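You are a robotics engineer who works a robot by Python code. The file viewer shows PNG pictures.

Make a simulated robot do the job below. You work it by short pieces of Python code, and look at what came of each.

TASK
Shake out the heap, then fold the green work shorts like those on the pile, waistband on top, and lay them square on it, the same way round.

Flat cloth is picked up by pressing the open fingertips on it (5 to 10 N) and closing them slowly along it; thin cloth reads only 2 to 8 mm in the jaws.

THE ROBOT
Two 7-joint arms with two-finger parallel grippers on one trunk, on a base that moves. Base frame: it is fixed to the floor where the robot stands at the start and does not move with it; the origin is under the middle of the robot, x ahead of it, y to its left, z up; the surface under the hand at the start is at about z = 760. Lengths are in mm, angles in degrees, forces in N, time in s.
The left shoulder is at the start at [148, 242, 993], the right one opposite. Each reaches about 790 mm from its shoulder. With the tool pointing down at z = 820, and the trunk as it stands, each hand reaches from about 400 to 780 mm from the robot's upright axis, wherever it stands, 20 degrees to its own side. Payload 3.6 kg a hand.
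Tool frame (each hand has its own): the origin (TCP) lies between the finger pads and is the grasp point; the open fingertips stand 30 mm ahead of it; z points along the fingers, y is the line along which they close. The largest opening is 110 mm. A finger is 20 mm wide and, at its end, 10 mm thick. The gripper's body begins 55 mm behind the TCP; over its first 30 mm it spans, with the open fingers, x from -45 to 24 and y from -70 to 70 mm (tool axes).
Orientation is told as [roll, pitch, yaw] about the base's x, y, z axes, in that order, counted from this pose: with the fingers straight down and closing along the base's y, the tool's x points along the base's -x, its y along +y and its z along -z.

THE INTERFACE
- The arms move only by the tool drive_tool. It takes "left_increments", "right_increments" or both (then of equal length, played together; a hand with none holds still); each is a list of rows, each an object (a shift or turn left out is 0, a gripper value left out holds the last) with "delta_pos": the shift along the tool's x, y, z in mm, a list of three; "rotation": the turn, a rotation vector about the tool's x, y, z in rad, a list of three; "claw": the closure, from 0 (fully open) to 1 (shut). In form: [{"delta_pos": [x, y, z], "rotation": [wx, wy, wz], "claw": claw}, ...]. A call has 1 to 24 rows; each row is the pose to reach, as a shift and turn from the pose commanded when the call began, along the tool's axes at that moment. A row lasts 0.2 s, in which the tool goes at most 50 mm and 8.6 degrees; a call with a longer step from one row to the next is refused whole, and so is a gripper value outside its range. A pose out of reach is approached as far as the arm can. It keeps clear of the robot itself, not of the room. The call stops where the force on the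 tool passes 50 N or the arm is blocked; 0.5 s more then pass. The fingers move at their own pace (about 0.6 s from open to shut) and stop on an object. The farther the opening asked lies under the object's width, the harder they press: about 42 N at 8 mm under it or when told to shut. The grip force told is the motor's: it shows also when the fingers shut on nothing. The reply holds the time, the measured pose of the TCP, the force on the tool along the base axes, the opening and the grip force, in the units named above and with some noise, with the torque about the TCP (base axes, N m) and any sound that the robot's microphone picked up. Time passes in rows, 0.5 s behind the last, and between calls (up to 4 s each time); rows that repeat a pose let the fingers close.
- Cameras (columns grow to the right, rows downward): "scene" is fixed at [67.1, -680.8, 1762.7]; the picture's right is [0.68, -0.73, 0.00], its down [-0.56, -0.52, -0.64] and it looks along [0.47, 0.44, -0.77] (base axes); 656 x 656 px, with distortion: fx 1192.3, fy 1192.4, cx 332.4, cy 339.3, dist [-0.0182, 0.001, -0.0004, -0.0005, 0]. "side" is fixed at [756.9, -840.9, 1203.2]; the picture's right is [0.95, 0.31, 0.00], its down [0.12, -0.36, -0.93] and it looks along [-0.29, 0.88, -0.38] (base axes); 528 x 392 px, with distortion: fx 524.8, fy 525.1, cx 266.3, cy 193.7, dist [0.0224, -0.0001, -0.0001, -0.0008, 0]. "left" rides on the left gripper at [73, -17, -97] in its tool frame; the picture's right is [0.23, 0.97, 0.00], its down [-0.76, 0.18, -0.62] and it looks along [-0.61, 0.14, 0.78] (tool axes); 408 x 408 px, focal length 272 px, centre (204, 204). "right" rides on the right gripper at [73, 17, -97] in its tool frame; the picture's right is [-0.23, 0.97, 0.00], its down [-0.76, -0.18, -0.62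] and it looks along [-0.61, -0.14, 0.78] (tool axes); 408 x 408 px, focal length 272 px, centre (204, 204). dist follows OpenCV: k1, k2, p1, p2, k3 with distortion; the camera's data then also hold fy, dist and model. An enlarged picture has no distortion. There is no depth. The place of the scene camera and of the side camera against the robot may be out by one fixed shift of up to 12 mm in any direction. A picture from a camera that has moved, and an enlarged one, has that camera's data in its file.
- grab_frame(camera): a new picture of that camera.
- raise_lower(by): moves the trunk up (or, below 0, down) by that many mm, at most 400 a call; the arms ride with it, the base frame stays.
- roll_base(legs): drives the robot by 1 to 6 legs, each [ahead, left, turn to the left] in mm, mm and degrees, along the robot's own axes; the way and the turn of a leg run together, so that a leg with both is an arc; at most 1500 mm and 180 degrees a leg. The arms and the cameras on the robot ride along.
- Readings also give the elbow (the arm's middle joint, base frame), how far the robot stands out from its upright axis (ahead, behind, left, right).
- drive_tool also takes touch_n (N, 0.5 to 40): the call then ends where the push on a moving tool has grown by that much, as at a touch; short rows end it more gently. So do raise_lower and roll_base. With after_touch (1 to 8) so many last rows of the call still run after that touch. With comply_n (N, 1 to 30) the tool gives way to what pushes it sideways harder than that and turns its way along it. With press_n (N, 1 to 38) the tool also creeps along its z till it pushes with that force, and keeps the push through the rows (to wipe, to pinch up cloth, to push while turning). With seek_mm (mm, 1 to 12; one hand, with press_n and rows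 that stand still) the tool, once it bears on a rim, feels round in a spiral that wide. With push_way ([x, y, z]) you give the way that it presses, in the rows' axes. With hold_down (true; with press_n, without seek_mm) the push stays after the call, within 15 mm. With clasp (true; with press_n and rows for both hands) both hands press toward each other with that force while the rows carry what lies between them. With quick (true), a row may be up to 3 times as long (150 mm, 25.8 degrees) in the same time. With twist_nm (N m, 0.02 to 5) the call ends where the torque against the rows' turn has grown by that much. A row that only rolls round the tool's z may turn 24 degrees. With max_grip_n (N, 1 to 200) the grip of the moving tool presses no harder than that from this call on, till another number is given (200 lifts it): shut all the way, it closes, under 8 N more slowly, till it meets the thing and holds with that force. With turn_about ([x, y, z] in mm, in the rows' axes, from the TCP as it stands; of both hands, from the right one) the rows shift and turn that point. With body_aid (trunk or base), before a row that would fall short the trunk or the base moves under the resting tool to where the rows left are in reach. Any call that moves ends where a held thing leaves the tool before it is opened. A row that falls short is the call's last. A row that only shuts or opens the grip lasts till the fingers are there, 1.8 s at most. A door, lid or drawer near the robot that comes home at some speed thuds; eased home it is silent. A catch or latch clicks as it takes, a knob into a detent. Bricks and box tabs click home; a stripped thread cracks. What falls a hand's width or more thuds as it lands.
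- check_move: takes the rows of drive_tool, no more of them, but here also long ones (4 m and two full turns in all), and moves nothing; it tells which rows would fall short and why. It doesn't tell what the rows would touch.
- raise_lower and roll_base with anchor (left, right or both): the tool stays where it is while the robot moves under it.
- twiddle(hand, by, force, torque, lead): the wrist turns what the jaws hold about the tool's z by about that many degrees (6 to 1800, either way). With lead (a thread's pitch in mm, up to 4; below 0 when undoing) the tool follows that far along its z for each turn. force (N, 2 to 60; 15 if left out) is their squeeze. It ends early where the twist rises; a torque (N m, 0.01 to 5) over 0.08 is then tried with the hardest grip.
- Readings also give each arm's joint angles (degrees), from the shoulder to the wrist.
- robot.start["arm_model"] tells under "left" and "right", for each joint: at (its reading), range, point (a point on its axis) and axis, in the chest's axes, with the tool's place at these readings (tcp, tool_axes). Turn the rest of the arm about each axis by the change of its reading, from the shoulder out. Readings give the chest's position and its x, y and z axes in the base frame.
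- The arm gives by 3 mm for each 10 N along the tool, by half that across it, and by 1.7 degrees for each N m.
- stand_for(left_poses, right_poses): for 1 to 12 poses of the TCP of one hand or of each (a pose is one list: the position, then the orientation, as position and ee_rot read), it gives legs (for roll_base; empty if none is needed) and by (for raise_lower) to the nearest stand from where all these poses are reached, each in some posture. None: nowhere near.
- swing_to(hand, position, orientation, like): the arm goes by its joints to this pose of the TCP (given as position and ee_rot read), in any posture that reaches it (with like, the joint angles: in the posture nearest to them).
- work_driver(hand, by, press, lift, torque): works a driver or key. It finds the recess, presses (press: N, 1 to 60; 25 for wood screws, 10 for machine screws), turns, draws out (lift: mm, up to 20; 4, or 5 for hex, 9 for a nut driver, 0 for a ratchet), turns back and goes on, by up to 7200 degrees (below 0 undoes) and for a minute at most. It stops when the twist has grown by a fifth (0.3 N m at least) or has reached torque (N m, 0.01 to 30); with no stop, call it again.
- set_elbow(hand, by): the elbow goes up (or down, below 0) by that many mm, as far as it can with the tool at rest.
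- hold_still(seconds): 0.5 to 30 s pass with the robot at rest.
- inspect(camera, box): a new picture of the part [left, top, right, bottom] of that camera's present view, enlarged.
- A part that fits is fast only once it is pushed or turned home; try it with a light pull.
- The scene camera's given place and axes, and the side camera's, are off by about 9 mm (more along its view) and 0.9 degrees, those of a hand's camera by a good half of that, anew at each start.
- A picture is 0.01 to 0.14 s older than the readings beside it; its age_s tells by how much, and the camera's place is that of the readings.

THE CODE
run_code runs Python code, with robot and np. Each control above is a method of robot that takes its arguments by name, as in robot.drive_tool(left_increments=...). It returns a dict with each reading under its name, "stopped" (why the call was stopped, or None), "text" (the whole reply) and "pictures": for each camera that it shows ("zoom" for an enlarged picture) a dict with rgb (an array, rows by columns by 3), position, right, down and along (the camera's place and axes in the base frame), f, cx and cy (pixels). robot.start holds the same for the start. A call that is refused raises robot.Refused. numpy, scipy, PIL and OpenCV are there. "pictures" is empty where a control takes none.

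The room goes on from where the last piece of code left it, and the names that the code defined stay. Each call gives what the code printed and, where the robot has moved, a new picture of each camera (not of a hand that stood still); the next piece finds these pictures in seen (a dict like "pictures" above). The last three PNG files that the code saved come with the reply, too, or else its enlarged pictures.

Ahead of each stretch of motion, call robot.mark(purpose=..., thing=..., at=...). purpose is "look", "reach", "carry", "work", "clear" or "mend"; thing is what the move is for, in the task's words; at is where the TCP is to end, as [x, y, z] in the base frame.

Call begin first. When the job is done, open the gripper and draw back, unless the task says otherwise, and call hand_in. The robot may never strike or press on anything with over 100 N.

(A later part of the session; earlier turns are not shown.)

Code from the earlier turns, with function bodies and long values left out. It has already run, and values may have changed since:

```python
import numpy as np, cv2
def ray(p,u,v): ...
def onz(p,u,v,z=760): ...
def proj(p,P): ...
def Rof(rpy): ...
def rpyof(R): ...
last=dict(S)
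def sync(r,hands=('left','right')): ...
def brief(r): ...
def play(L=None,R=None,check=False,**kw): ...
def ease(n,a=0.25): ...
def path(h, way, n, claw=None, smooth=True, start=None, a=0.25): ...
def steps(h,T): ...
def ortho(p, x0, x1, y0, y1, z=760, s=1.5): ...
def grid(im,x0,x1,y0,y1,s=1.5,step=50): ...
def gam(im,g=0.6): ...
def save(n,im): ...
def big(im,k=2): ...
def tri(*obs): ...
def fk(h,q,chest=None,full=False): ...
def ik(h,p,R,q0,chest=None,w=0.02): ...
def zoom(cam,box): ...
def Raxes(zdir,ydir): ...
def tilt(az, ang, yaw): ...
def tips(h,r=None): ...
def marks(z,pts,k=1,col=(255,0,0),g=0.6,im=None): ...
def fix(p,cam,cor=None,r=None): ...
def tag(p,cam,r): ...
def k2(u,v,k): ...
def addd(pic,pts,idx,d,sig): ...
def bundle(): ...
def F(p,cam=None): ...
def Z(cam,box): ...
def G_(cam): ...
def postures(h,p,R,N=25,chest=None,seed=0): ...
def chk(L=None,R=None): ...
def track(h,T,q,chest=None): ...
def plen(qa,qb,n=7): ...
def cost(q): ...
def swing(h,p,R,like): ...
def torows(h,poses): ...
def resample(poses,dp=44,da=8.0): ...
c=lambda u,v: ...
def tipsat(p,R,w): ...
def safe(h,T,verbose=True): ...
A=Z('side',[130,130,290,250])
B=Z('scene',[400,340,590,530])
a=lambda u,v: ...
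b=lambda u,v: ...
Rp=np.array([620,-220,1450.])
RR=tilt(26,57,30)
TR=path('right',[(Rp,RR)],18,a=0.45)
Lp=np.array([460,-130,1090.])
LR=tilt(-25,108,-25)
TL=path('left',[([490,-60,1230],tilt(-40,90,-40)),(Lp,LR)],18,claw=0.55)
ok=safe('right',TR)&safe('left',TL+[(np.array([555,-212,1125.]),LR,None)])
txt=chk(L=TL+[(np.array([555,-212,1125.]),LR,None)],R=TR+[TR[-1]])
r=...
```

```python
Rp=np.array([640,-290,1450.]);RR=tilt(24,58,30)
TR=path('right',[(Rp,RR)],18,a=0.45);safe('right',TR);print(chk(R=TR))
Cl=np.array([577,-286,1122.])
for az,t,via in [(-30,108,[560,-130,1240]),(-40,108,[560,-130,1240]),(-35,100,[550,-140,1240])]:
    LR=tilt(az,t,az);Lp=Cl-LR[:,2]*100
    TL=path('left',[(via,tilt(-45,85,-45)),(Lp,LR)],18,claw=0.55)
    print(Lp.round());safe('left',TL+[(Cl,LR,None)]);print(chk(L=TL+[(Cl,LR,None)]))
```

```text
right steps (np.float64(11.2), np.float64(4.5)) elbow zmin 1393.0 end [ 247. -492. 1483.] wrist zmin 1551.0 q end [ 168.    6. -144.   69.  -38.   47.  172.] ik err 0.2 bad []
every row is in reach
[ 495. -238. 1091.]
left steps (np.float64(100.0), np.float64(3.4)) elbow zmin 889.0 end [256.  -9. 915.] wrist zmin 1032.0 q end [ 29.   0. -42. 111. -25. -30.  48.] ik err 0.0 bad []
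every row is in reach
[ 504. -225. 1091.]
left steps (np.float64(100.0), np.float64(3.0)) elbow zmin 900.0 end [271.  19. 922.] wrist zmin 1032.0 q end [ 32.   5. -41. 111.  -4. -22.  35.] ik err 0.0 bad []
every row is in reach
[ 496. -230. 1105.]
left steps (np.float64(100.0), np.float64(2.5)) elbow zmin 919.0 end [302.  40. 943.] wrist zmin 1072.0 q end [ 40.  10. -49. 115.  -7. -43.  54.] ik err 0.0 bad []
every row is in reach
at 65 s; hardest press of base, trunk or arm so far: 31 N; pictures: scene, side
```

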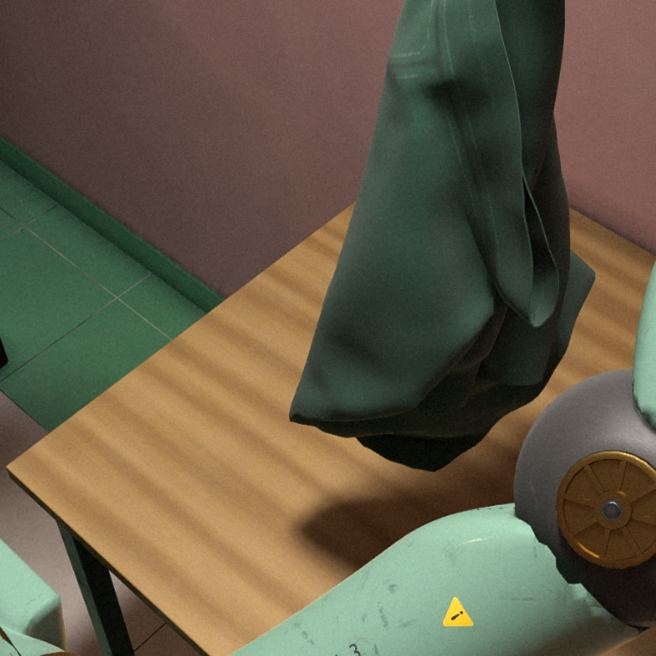

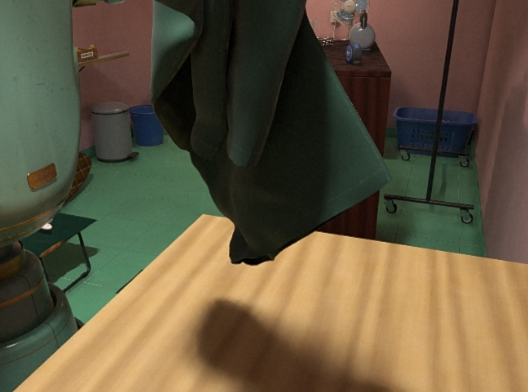

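```python
LR=tilt(-32,104,-32);Lp=Cl-LR[:,2]*105
TR=path('right',[(Rp,RR)],15,a=0.45);TR+=[TR[-1]]*4
TL=path('left',[([550,-130,1240],tilt(-45,85,-45)),(Lp,LR)],19,claw=0.55)
ok=safe('right',TR)&safe('left',TL);txt=chk(L=TL,R=TR);print(txt)
if ok and 'every row' in txt:
    robot.mark(purpose='reach',thing='other waistband end of the shorts',at=list(Lp))
    r=play(L=TL,R=TR)
```

```text
right steps (np.float64(13.5), np.float64(5.4)) elbow zmin 1393.0 end [ 247. -492. 1483.] wrist zmin 1551.0 q end [ 168.    6. -144.   69.  -38.   47.  172.] ik err 0.2 bad []
left steps (np.float64(23.3), np.float64(2.8)) elbow zmin 901.0 end [199.  73. 901.] wrist zmin 1051.0 q end [ 19.  16. -46. 132. -21. -39.  53.] ik err 0.0 bad []
every row is in reach
t 69.1 stopped None
  left [488.3, -231.3, 1098.0] [179.2, -76.1, 149.0] F [0.9, -0.1, 0.5] w 49.3 g 0.1 q [21.1, 17.6, -48.3, 133.0, -23.2, -41.7, 57.5] el [209.0, 83.0, 905.9]
  right [638.3, -289.6, 1451.4] [-10.2, -57.5, 35.8] F [-0.4, -0.3, -2.8] w 3.1 g 41.7 q [168.1, 6.9, -142.7, 69.2, -39.9, 47.7, 172.9] el [245.0, -494.0, 1483.1]
  left joints allow a turn about the tool's z of: [360.0, -100.0] | right joints allow a turn about the tool's z of: [0.0, -350.0] | trunk travel left (down, up): [-313.0, 450.0] | robot x, y, heading: [48.8, -230.6, -0.0] | stands out: [620.0, 300.0, 390.0, 340.0] | chest position: [100.4, -231.9, 1199.8] | hardest press of base, trunk or arm so far: 31 N | stops so far: 1
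at 69 s; hardest press of base, trunk or arm so far: 31 N; pictures: scene, right, left, side
```

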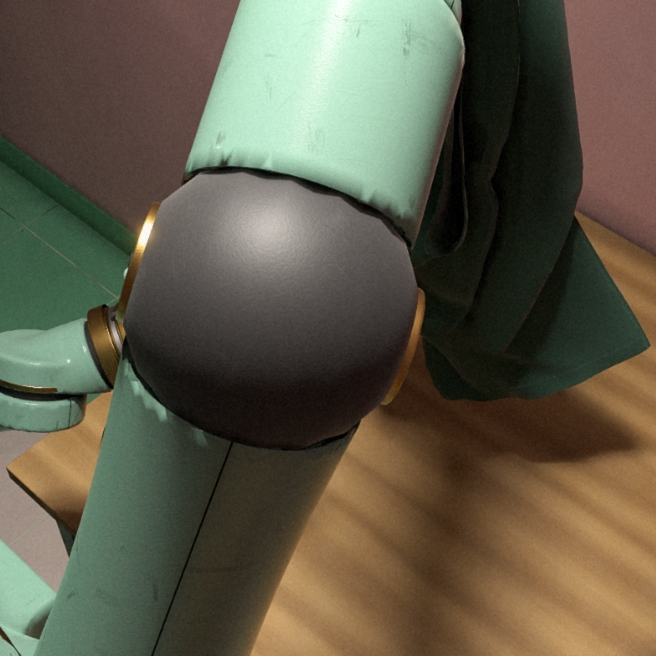

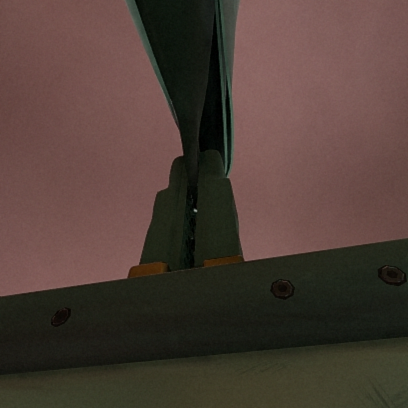

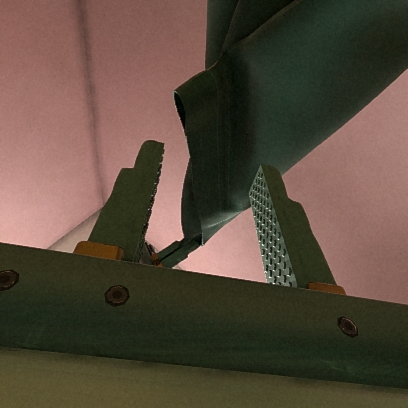

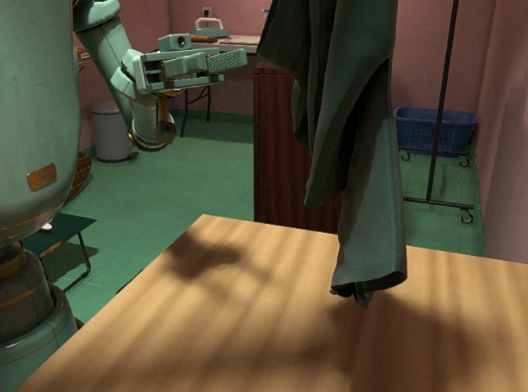

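```python
A=Z('side',[215,0,345,97]);C=Z('left',[120,20,280,180]);B=Z('scene',[390,150,530,290])
save('a',big(gam(A['rgb'],.45),1.8));save('b',big(gam(B['rgb'],.4),1.3));save('c',big(gam(C['rgb'],.45),2.2))
```

```text
at 73 s; hardest press of base, trunk or arm so far: 31 N; pictures: a.png, b.png, c.png
```

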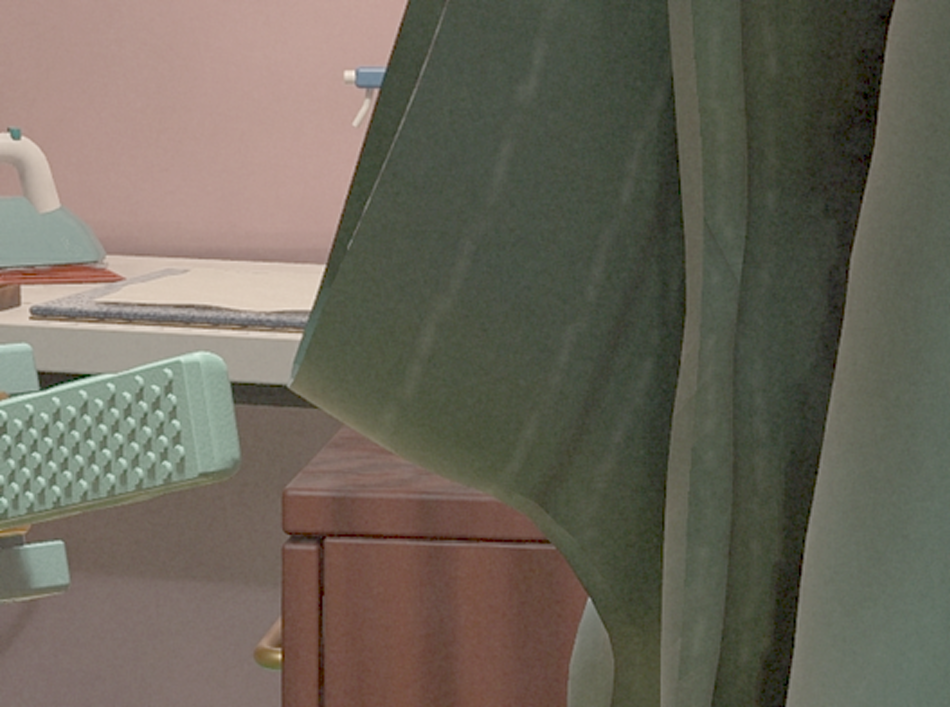

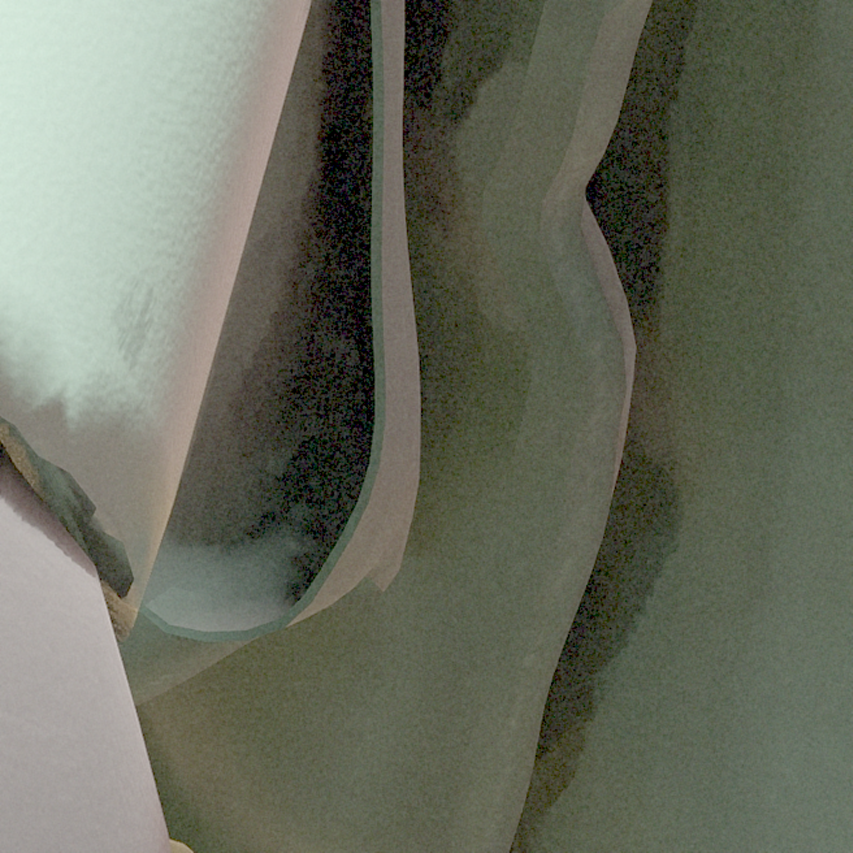

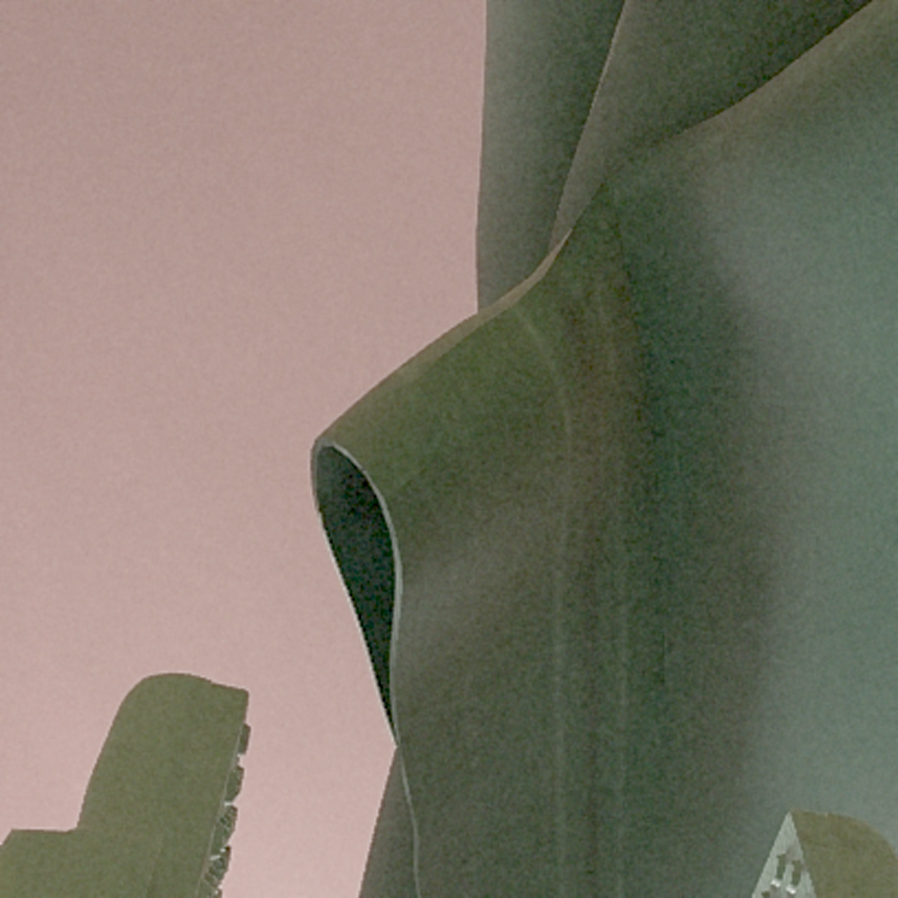

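```python
a=lambda u,v:(A,*k2(u,v,1.8));b=lambda u,v:(B,*k2(u,v,1.3));c=lambda u,v:(C,*k2(u,v,2.2))
print('corner',tri(a(289,386),c(322,437)),tri(a(289,386),b(215,640),c(322,437)))
print('stitch',tri(a(505,492),c(505,298)))
print('right rim',tri(a(350,248),b(378,440)))
print('left rim',tri(a(318,310),c(400,570)))
print('fold',tri(a(670,380),b(420,420)))
```

```text
corner (array([ 578.9, -316.8, 1126.8]), [0.4, 0.4]) (array([ 574.8, -310.6, 1124.8]), [2.2, 2.5, 3.4])
stitch (array([ 608.9, -309.8, 1112.7]), [0.2, 0.2])
right rim (array([ 590.8, -317. , 1148.1]), [3.5, 3.5])
left rim (array([ 575.9, -298.1, 1135.7]), [1.3, 1.3])
fold (array([ 626.7, -299.1, 1124.5]), [4.2, 4.2])
at 73 s; hardest press of base, trunk or arm so far: 31 N; pictures: none, as the robot has not moved
```

```python
LR=tilt(-12,110,-12);Cl=np.array([583,-307,1128.])
TL=path('left',[(Cl-LR[:,2]*58,tilt(-15,109,-15)),(Cl,LR)],9,claw=0.48)
ok=safe('left',TL);txt=chk(L=TL);print(txt)
if ok and 'every row' in txt:
    robot.mark(purpose='reach',thing='other waistband end of the shorts',at=list(Cl))
    r=play(L=TL)
    A=Z('side',[215,0,345,97]);C=Z('left',[110,80,310,280])
    save('a',big(gam(A['rgb'],.45),1.8));save('c',big(gam(C['rgb'],.45),2.2))
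```

```text
left steps (np.float64(20.9), np.float64(3.8)) elbow zmin 894.0 end [246. -76. 923.] wrist zmin 1046.0 q end [ 29. -12. -45. 102. -58. -43.  70.] ik err 0.0 bad []
every row is in reach
t 77.4 stopped None
  left [581.1, -306.6, 1129.5] [179.3, -70.2, 168.7] F [0.5, -0.3, -0.2] w 57.1 g 0.0 q [29.6, -10.9, -46.7, 102.7, -55.9, -45.7, 70.2] el [250.1, -70.0, 923.9]
  right [638.1, -289.8, 1451.5] [-10.2, -57.5, 35.8] F [-0.2, -0.2, -2.7] w 3.1 g 42.4 q [168.1, 6.9, -142.8, 69.3, -39.9, 47.6, 172.9] el [245.0, -494.0, 1483.1]
  left joints allow a turn about the tool's z of: [360.0, 0.0] | trunk travel left (down, up): [-313.0, 450.0] | robot x, y, heading: [48.8, -230.6, -0.0] | stands out: [620.0, 300.0, 300.0, 340.0] | chest position: [100.2, -232.0, 1200.0] | hardest press of base, trunk or arm so far: 31 N | stops so far: 1
at 77 s; hardest press of base, trunk or arm so far: 31 N; pictures: scene, left, side, a.png, c.png
```

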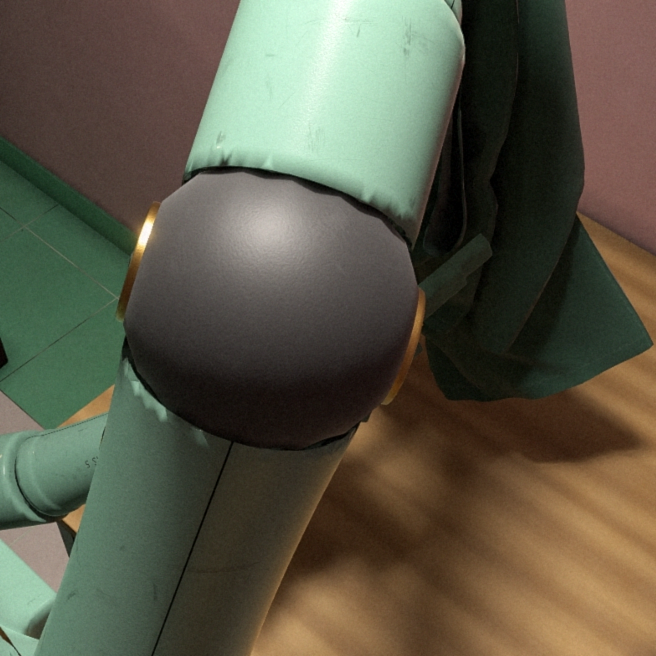

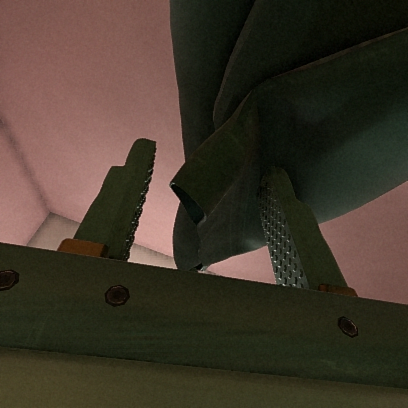

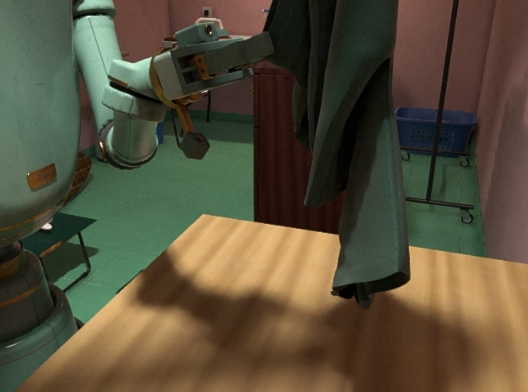

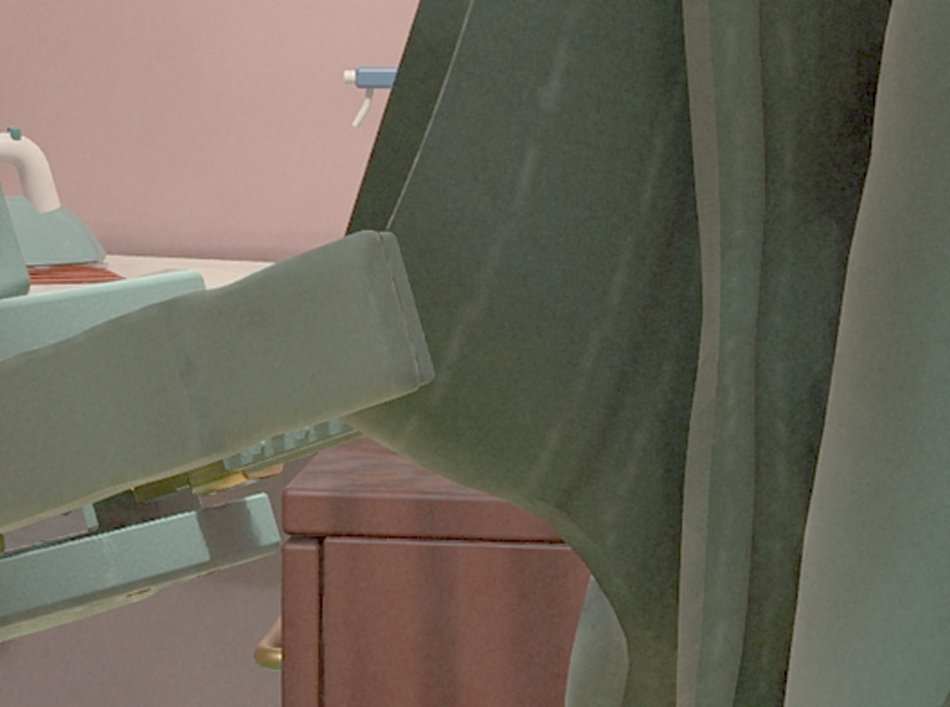

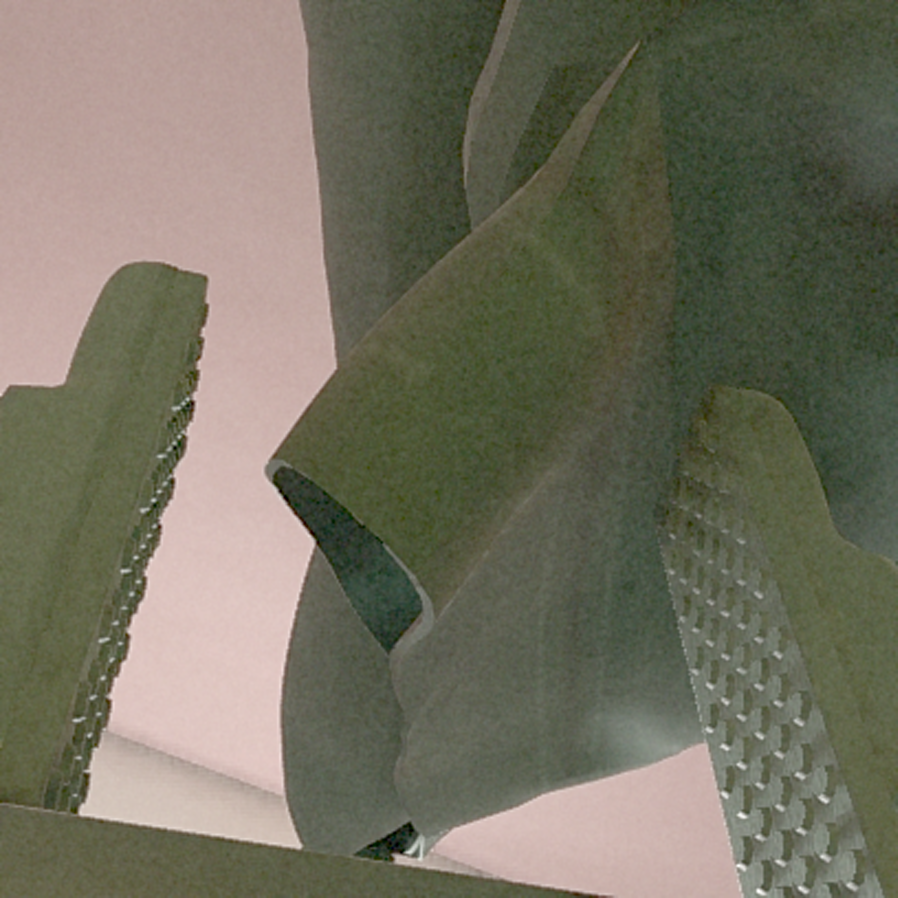

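```python
C2=Cl+LR[:,2]*6
robot.mark(purpose='reach',thing='other waistband end of the shorts',at=list(C2))
r=play(L=[(C2,LR,0.6),(C2,LR,1.0)])
YC=-265
Lp=np.array([540,YC+168,1390.]);LH=tilt(-52,52,-75)
Rp=np.array([540,YC-168,1390.]);RH=tilt(52,52,75)
TL=path('left',[([570,-210,1200],tilt(-10,92,-12)),([555,-130,1320],tilt(-25,65,-35)),(Lp,LH)],22)
TR=path('right',[([600,-350,1440],tilt(35,56,45)),(Rp,RH)],22)
print([round(np.linalg.norm((a[0]+30*a[1][:,2])-(b[0]+30*b[1][:,2]))) for a,b in zip(TL,TR)])
ok=safe('right',TR)&safe('left',TL);txt=chk(L=TL,R=TR);print(txt)
print([q.round().tolist() for q,e in track('left',TL,np.array(last['left_joint angles']))[::3]])
```

```text
t 78.3 stopped None
  left [587.1, -307.5, 1130.9] [179.3, -70.3, 168.7] F [0.6, 0.0, -0.1] w 3.1 g 41.6 q [30.4, -11.2, -46.1, 101.7, -55.6, -45.3, 70.2] el [253.9, -72.0, 927.1]
  right [638.4, -289.8, 1451.4] [-10.2, -57.4, 35.8] F [-0.2, -0.2, -3.0] w 3.1 g 42.7 q [168.1, 6.9, -142.8, 69.3, -39.9, 47.6, 172.9] el [245.0, -494.0, 1483.1]
  left joints allow a turn about the tool's z of: [360.0, 0.0] | trunk travel left (down, up): [-313.0, 450.0] | robot x, y, heading: [48.8, -230.6, -0.0] | stands out: [620.0, 300.0, 300.0, 340.0] | chest position: [100.3, -232.0, 1200.0] | hardest press of base, trunk or arm so far: 31 N | stops so far: 1
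[295, 287, 278, 268, 259, 252, 247, 242, 239, 240, 242, 247, 252, 258, 265, 272, 280, 287, 292, 295, 298, 299]
right steps (np.float64(11.9), np.float64(2.3)) elbow zmin 1411.0 end [ 210. -685. 1411.] wrist zmin 1507.0 q end [ 169.   46. -133.   92.  -47.   66.  118.] ik err 0.0 bad []
left steps (np.float64(27.7), np.float64(5.1)) elbow zmin 926.0 end [ 423.   84. 1226.] wrist zmin 1072.0 q end [  98.   15.  -14.   94.  142. -159.   57.] ik err 11.2 bad []
every row is in reach
[[30.0, -11.0, -46.0, 103.0, -53.0, -46.0, 68.0], [32.0, -8.0, -42.0, 117.0, -25.0, -61.0, 50.0], [39.0, -14.0, -29.0, 129.0, 7.0, -92.0, 33.0], [58.0, -23.0, -10.0, 129.0, 43.0, -134.0, 35.0], [80.0, 5.0, -15.0, 119.0, 104.0, -159.0, 80.0], [88.0, 11.0, -12.0, 109.0, 122.0, -158.0, 70.0], [95.0, 14.0, -12.0, 99.0, 136.0, -158.0, 61.0], [98.0, 15.0, -14.0, 94.0, 142.0, -159.0, 57.0]]
at 79 s; hardest press of base, trunk or arm so far: 31 N; pictures: scene, left, side
```

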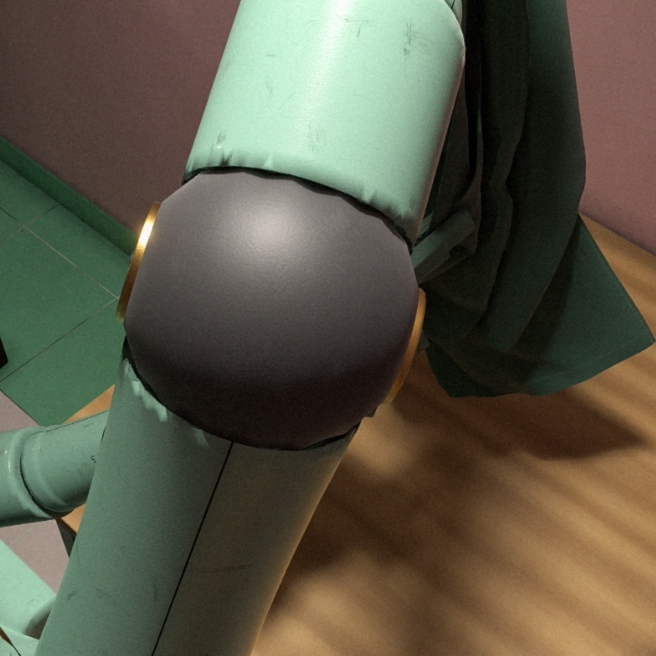

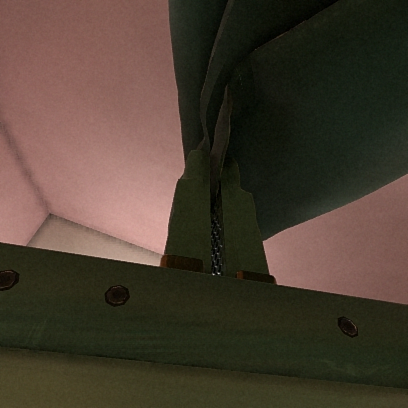

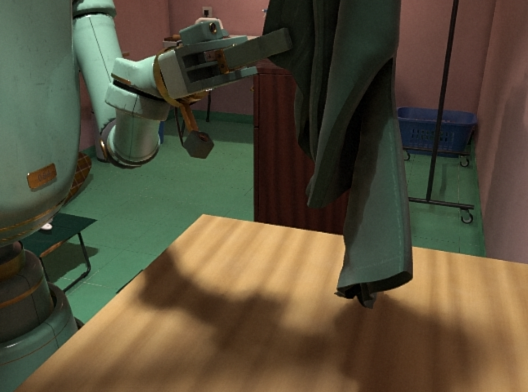

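```python
for way in ([([560,-180,1140],tilt(-25,75,-28)),([545,-105,1260],tilt(-40,58,-52))],
            [([560,-170,1170],tilt(-35,85,-35)),([545,-105,1290],tilt(-48,62,-60))],
            [([570,-200,1150],tilt(-30,70,-35)),([550,-110,1270],tilt(-50,50,-65))]):
    TL=path('left',way+[(Lp,LH)],22)
    print([round(np.linalg.norm((a[0]+30*a[1][:,2])-(b[0]+30*b[1][:,2]))) for a,b in zip(TL,TR)])
    safe('left',TL);print(chk(L=TL,R=TR))
    print([q.round().tolist() for q,e in track('left',TL,np.array(last['left_joint angles']))[::4]])
```

```text
[299, 298, 298, 298, 300, 304, 309, 315, 322, 329, 330, 326, 321, 315, 310, 303, 299, 296, 296, 296, 298, 299]
left steps (np.float64(30.9), np.float64(4.8)) elbow zmin 922.0 end [ 408.  124. 1239.] wrist zmin 1068.0 q end [ 101.   24.  -24.   94.  133. -137.   41.] ik err 0.0 bad []
every row is in reach
[[30.0, -11.0, -46.0, 103.0, -53.0, -45.0, 69.0], [32.0, -2.0, -43.0, 118.0, -15.0, -61.0, 49.0], [37.0, 3.0, -31.0, 131.0, 28.0, -92.0, 41.0], [55.0, 15.0, -18.0, 132.0, 80.0, -122.0, 51.0], [83.0, 25.0, -20.0, 114.0, 117.0, -130.0, 51.0], [99.0, 24.0, -23.0, 96.0, 132.0, -136.0, 42.0]]
[299, 298, 296, 295, 294, 294, 295, 297, 299, 300, 301, 299, 298, 296, 295, 294, 292, 292, 294, 296, 298, 299]
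left steps (np.float64(24.3), np.float64(4.5)) elbow zmin 922.0 end [ 376.  174. 1272.] wrist zmin 1068.0 q end [ 109.   35.  -42.   94.  131. -113.   28.] ik err 0.0 bad []
every row is in reach
[[30.0, -10.0, -46.0, 103.0, -53.0, -45.0, 69.0], [34.0, 5.0, -44.0, 121.0, -13.0, -56.0, 53.0], [45.0, 25.0, -36.0, 133.0, 35.0, -71.0, 50.0], [65.0, 40.0, -32.0, 130.0, 77.0, -80.0, 44.0], [90.0, 41.0, -36.0, 114.0, 113.0, -97.0, 34.0], [108.0, 36.0, -41.0, 96.0, 130.0, -112.0, 28.0]]
[299, 298, 298, 297, 297, 298, 300, 302, 306, 310, 312, 311, 309, 306, 304, 302, 298, 296, 295, 296, 298, 299]
left steps (np.float64(29.0), np.float64(5.4)) elbow zmin 925.0 end [ 407.  126. 1240.] wrist zmin 1069.0 q end [ 101.   24.  -24.   94.  133. -136.   41.] ik err 0.0 bad []
every row is in reach
[[31.0, -11.0, -46.0, 102.0, -53.0, -45.0, 68.0], [35.0, -2.0, -44.0, 116.0, -12.0, -62.0, 47.0], [42.0, 2.0, -31.0, 127.0, 35.0, -96.0, 40.0], [59.0, 13.0, -20.0, 125.0, 85.0, -122.0, 46.0], [84.0, 26.0, -23.0, 109.0, 123.0, -131.0, 45.0], [100.0, 25.0, -24.0, 96.0, 132.0, -135.0, 41.0]]
at 81 s; hardest press of base, trunk or arm so far: 31 N; pictures: scene, side
```

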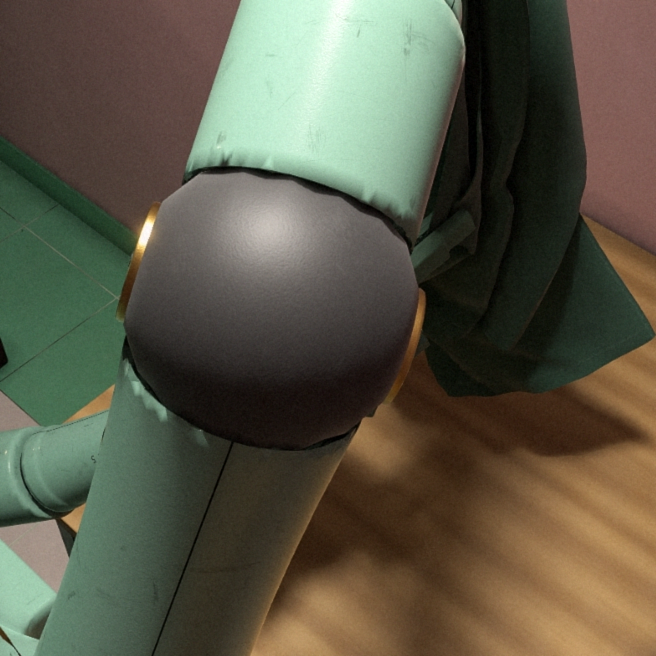

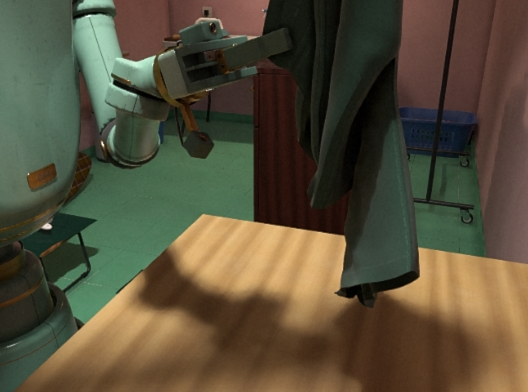

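```python
TL=path('left',[([560,-175,1175],tilt(-35,85,-35)),([545,-110,1295],tilt(-48,62,-60)),(Lp,LH)],22)
ok=safe('right',TR)&safe('left',TL);txt=chk(L=TL,R=TR);print(txt)
if ok and 'every row' in txt:
    robot.mark(purpose='work',thing='shake out the shorts: spread the waistband',at=list(Lp))
    r=play(L=TL,R=TR)
```

```text
right steps (np.float64(11.9), np.float64(2.3)) elbow zmin 1411.0 end [ 210. -685. 1411.] wrist zmin 1507.0 q end [ 169.   46. -133.   92.  -47.   66.  118.] ik err 0.0 bad []
left steps (np.float64(23.7), np.float64(4.5)) elbow zmin 922.0 end [ 379.  171. 1269.] wrist zmin 1068.0 q end [ 109.   35.  -40.   94.  131. -115.   28.] ik err 0.0 bad []
every row is in reach
t 85.9 stopped None
  left [538.2, -97.0, 1390.8] [26.7, -46.4, -86.4] F [0.3, -0.2, -1.7] w 3.1 g 41.9 q [108.0, 33.7, -38.5, 94.6, 131.5, -117.0, 30.2] el [381.0, 166.9, 1267.1]
  right [538.6, -433.4, 1392.2] [-26.5, -46.4, 86.4] F [-0.1, 0.0, -1.1] w 3.1 g 42.2 q [153.2, 52.5, -106.6, 92.1, -68.6, 76.7, 126.5] el [246.1, -703.9, 1366.9]
  left joints allow a turn about the tool's z of: [230.0, -190.0] | right joints allow a turn about the tool's z of: [50.0, -300.0] | trunk travel left (down, up): [-313.0, 450.0] | robot x, y, heading: [48.8, -230.6, -0.0] | stands out: [510.0, 300.0, 480.0, 550.0] | chest position: [100.3, -232.0, 1199.7] | hardest press of base, trunk or arm so far: 31 N | stops so far: 1
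at 86 s; hardest press of base, trunk or arm so far: 31 N; pictures: scene, right, left, side
```

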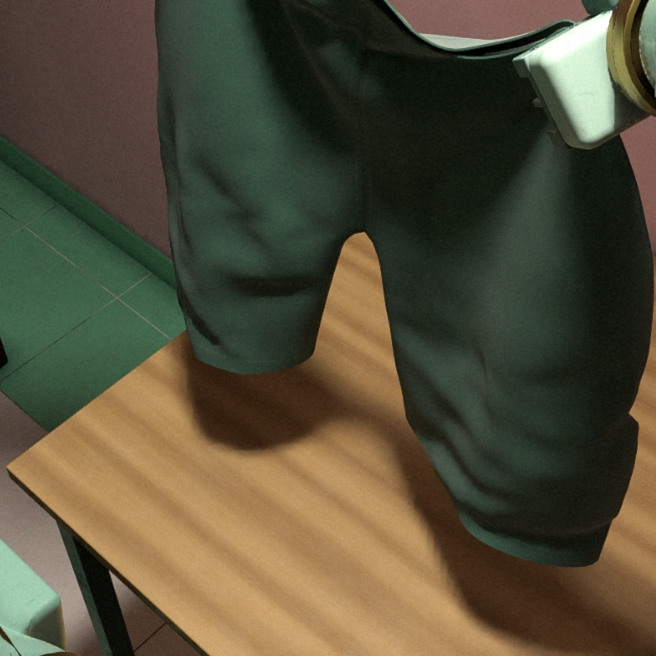

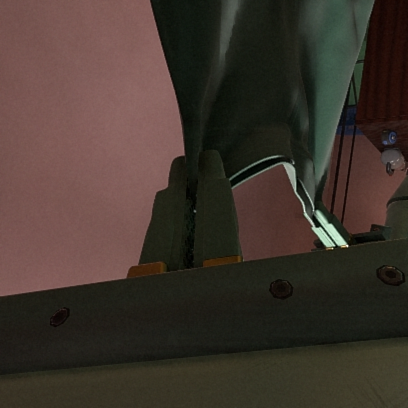

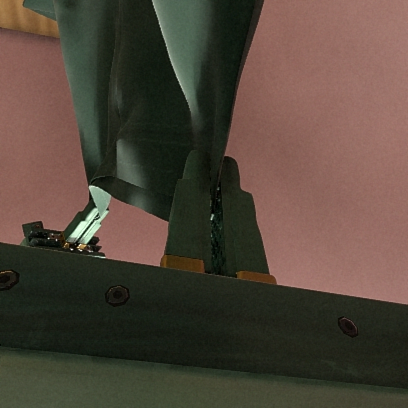

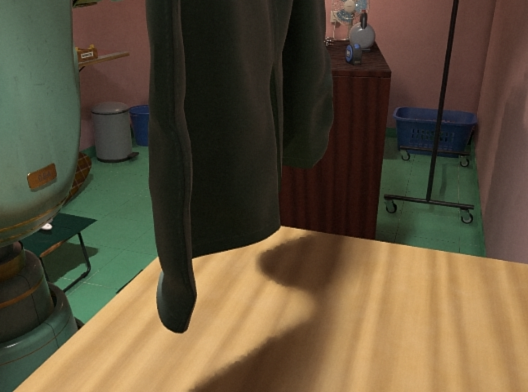

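```python
Lp=np.array([540,YC+188,1390.]);Rp=np.array([540,YC-188,1390.])
TL=path('left',[(Lp,LH)],3);TR=path('right',[(Rp,RH)],3)
robot.mark(purpose='work',thing='shake out the shorts: spread the waistband',at=list(Lp))
r=play(L=TL,R=TR)
```

```text
t 86.9 stopped None
  left [538.2, -81.0, 1390.3] [26.5, -46.6, -86.8] F [0.6, -9.9, -1.6] w 3.1 g 41.9 q [107.4, 35.8, -37.7, 94.4, 133.3, -117.3, 28.3] el [375.8, 177.0, 1263.9]
  right [537.8, -449.8, 1391.5] [-26.5, -46.7, 87.0] F [0.1, 9.9, -1.1] w 3.1 g 42.0 q [153.0, 54.3, -106.6, 91.3, -68.5, 78.6, 123.3] el [242.1, -710.9, 1360.0]
  left joints allow a turn about the tool's z of: [230.0, -190.0] | right joints allow a turn about the tool's z of: [50.0, -290.0] | trunk travel left (down, up): [-313.0, 450.0] | robot x, y, heading: [48.8, -230.6, -0.0] | stands out: [510.0, 300.0, 490.0, 550.0] | chest position: [100.4, -232.0, 1199.7] | hardest press of base, trunk or arm so far: 31 N | stops so far: 1
at 87 s; hardest press of base, trunk or arm so far: 31 N; pictures: scene, right, left, side
```

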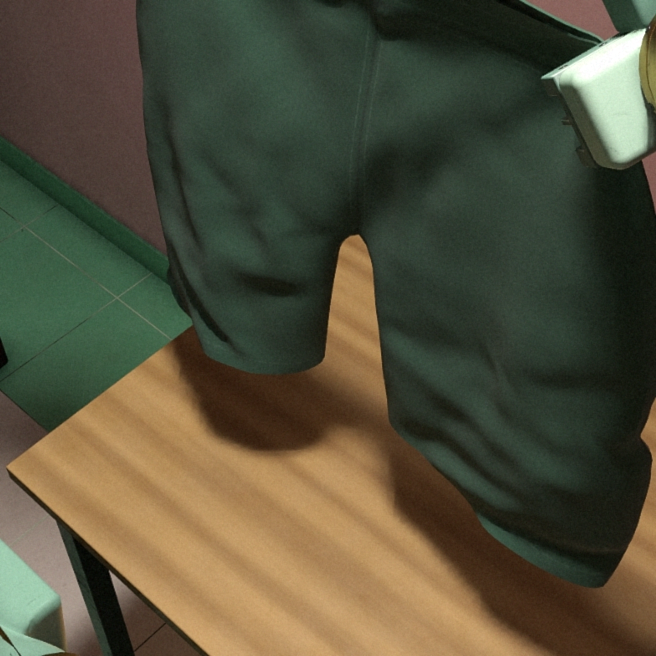

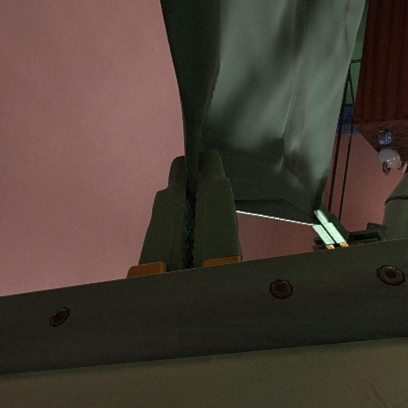

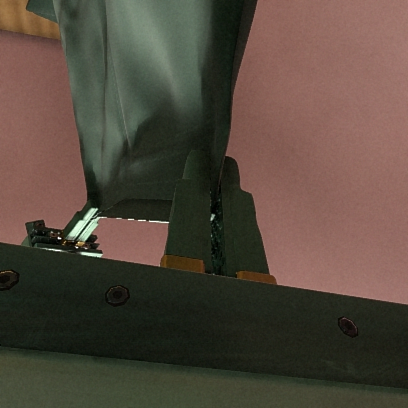

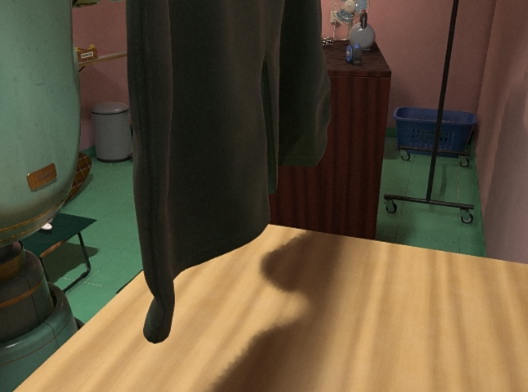

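```python
HW=180
seq=[(0,0),(15,60),(-10,-35),(15,60),(-10,-35),(15,60),(-10,-30),(0,0),(0,0)]
TL=[(np.array([540+dx,YC+HW,1390.+dz]),LH,None) for dx,dz in seq]
TR=[(np.array([540+dx,YC-HW,1390.+dz]),RH,None) for dx,dz in seq]
ok=safe('right',TR)&safe('left',TL);txt=chk(L=TL,R=TR);print(txt)
if ok and 'every row' in txt:
    robot.mark(purpose='work',thing='shake out the shorts',at=[540,YC+HW,1390])
    r=play(L=TL,R=TR,quick=True)
```

```text
right steps (np.float64(98.2), np.float64(0.0)) elbow zmin 1342.0 end [ 245. -709. 1361.] wrist zmin 1472.0 q end [ 152.   54. -106.   92.  -69.   78.  125.] ik err 0.1 bad []
left steps (np.float64(98.2), np.float64(0.0)) elbow zmin 1235.0 end [ 381.  171. 1262.] wrist zmin 1472.0 q end [ 107.   34.  -37.   94.  132. -119.   29.] ik err 0.0 bad []
every row is in reach
t 91.8 stopped None
  left [539.0, -86.0, 1391.1] [26.6, -46.4, -86.3] F [0.5, -0.7, -1.7] w 3.1 g 42.1 q [106.5, 34.8, -37.2, 94.9, 132.2, -118.0, 29.5] el [378.0, 173.0, 1265.0]
  right [538.9, -445.0, 1392.0] [-26.8, -46.2, 86.8] F [-0.1, 0.1, -1.1] w 3.1 g 41.8 q [151.9, 54.0, -105.6, 92.0, -69.8, 78.1, 124.8] el [243.9, -710.0, 1364.0]
  left joints allow a turn about the tool's z of: [230.0, -190.0] | right joints allow a turn about the tool's z of: [50.0, -300.0] | trunk travel left (down, up): [-313.0, 450.0] | robot x, y, heading: [48.8, -230.6, -0.0] | stands out: [510.0, 300.0, 480.0, 550.0] | chest position: [99.3, -232.2, 1203.1] | hardest press of base, trunk or arm so far: 31 N | stops so far: 1
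at 92 s; hardest press of base, trunk or arm so far: 31 N; pictures: scene, right, left, side
```

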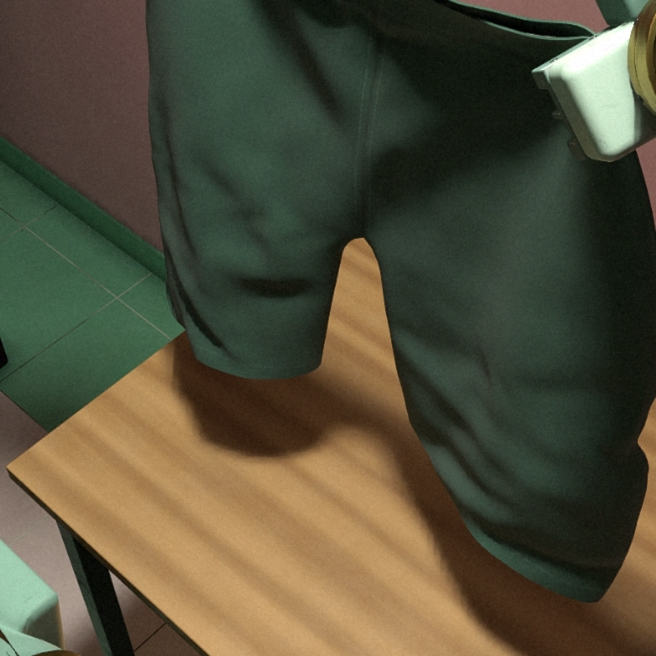

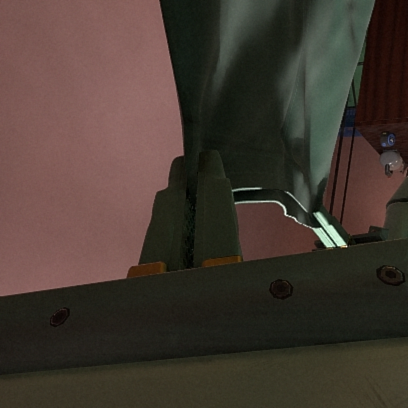

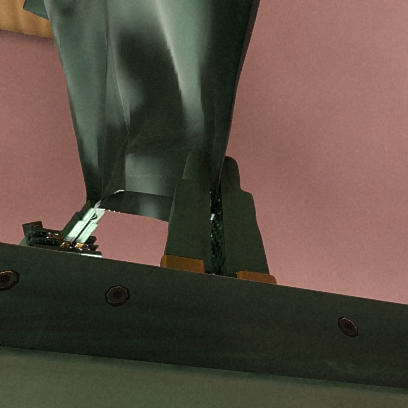

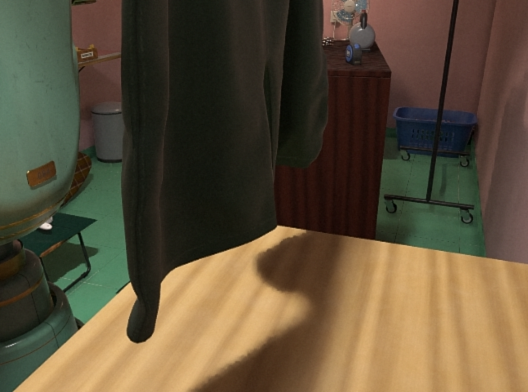

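```python
A=G_('side');B=G_('scene')
save('a',big(gam(A['rgb'],.45),2));save('b',big(gam(B['rgb'],.5),1.5))
```

```text
at 96 s; hardest press of base, trunk or arm so far: 31 N; pictures: a.png, b.png
```

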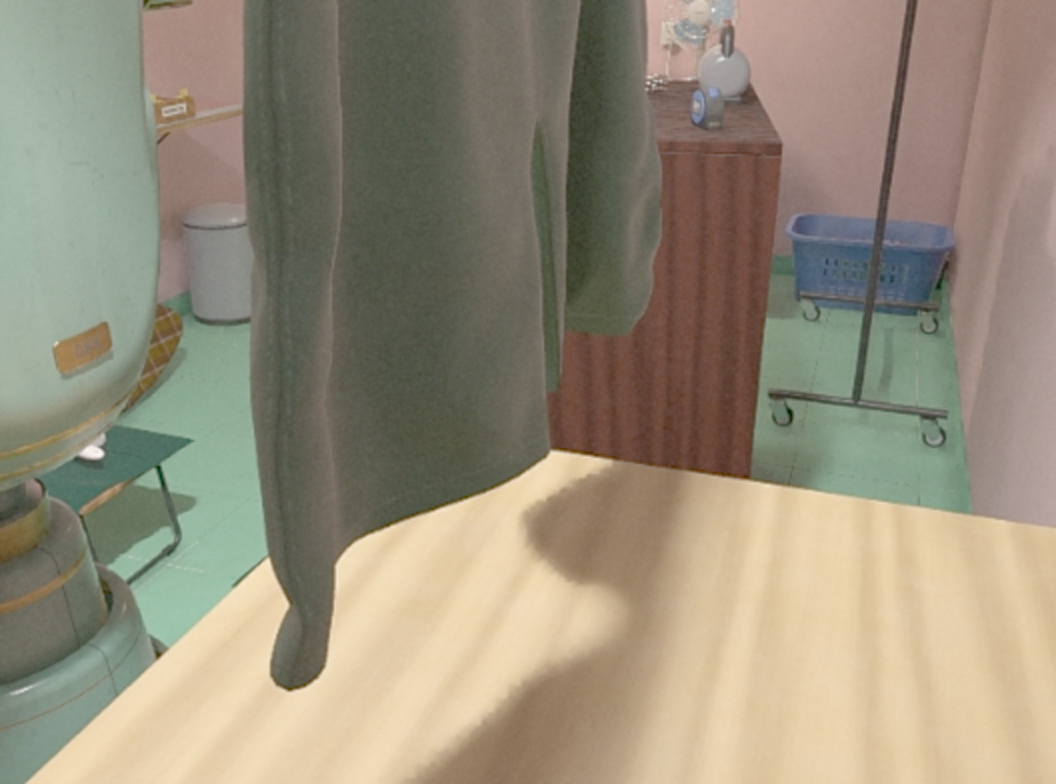

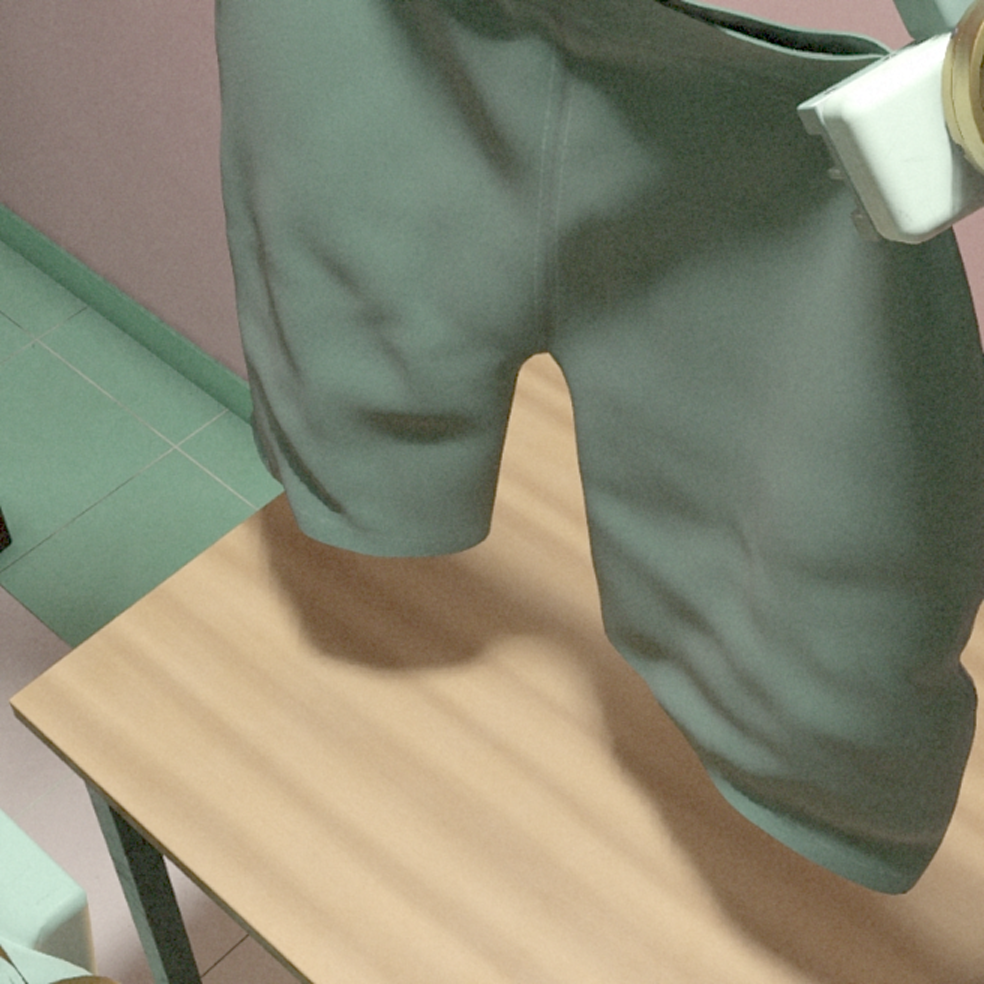

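```python
a=lambda u,v:(A,*k2(u,v,2));b=lambda u,v:(B,*k2(u,v,1.5))
print('R outer hem',tri(a(292,688),b(906,893)));print('R inner hem',tri(a(550,450),b(607,636)));print('L inner hem',tri(a(558,390),b(488,540)))
print('crotch',tri(a(540,122),b(545,352)));print('L outer',tri(a(632,333),b(275,478)))
# torso front from the side picture
for uv in[(160,230),(150,350),(118,420)]:
    o,d=ray(*a(*uv));print([ (o+d*(y-o[1])/d[1]).round().tolist() for y in(-230,-130)])
print(robot.stand_for(left_poses=[[860,-85,805]+list(rpyof(tilt(-35,50,-75)))],right_poses=[[860,-445,805]+list(rpyof(tilt(35,50,75)))])['text'])
```

```text
R outer hem (array([ 553.7, -525.3,  908.7]), [2.0, 2.0])
R inner hem (array([ 584.7, -291.6,  910.3]), [13.7, 13.7])
L inner hem (array([ 572. , -206. ,  922.5]), [2.3, 2.3])
crotch (array([ 572.5, -248.2, 1108.4]), [0.8, 0.8])
L outer (array([562.3, -27.6, 886.1]), [27.1, 27.1])
[[285.0, -230.0, 1016.0], [206.0, -130.0, 986.0]]
[[262.0, -230.0, 923.0], [179.0, -130.0, 877.0]]
[[223.0, -230.0, 860.0], [133.0, -130.0, 803.0]]
legs: [[150.0, 0.0, 0.0]]
by: -100.0
at 97 s; hardest press of base, trunk or arm so far: 31 N; pictures: scene, side
```

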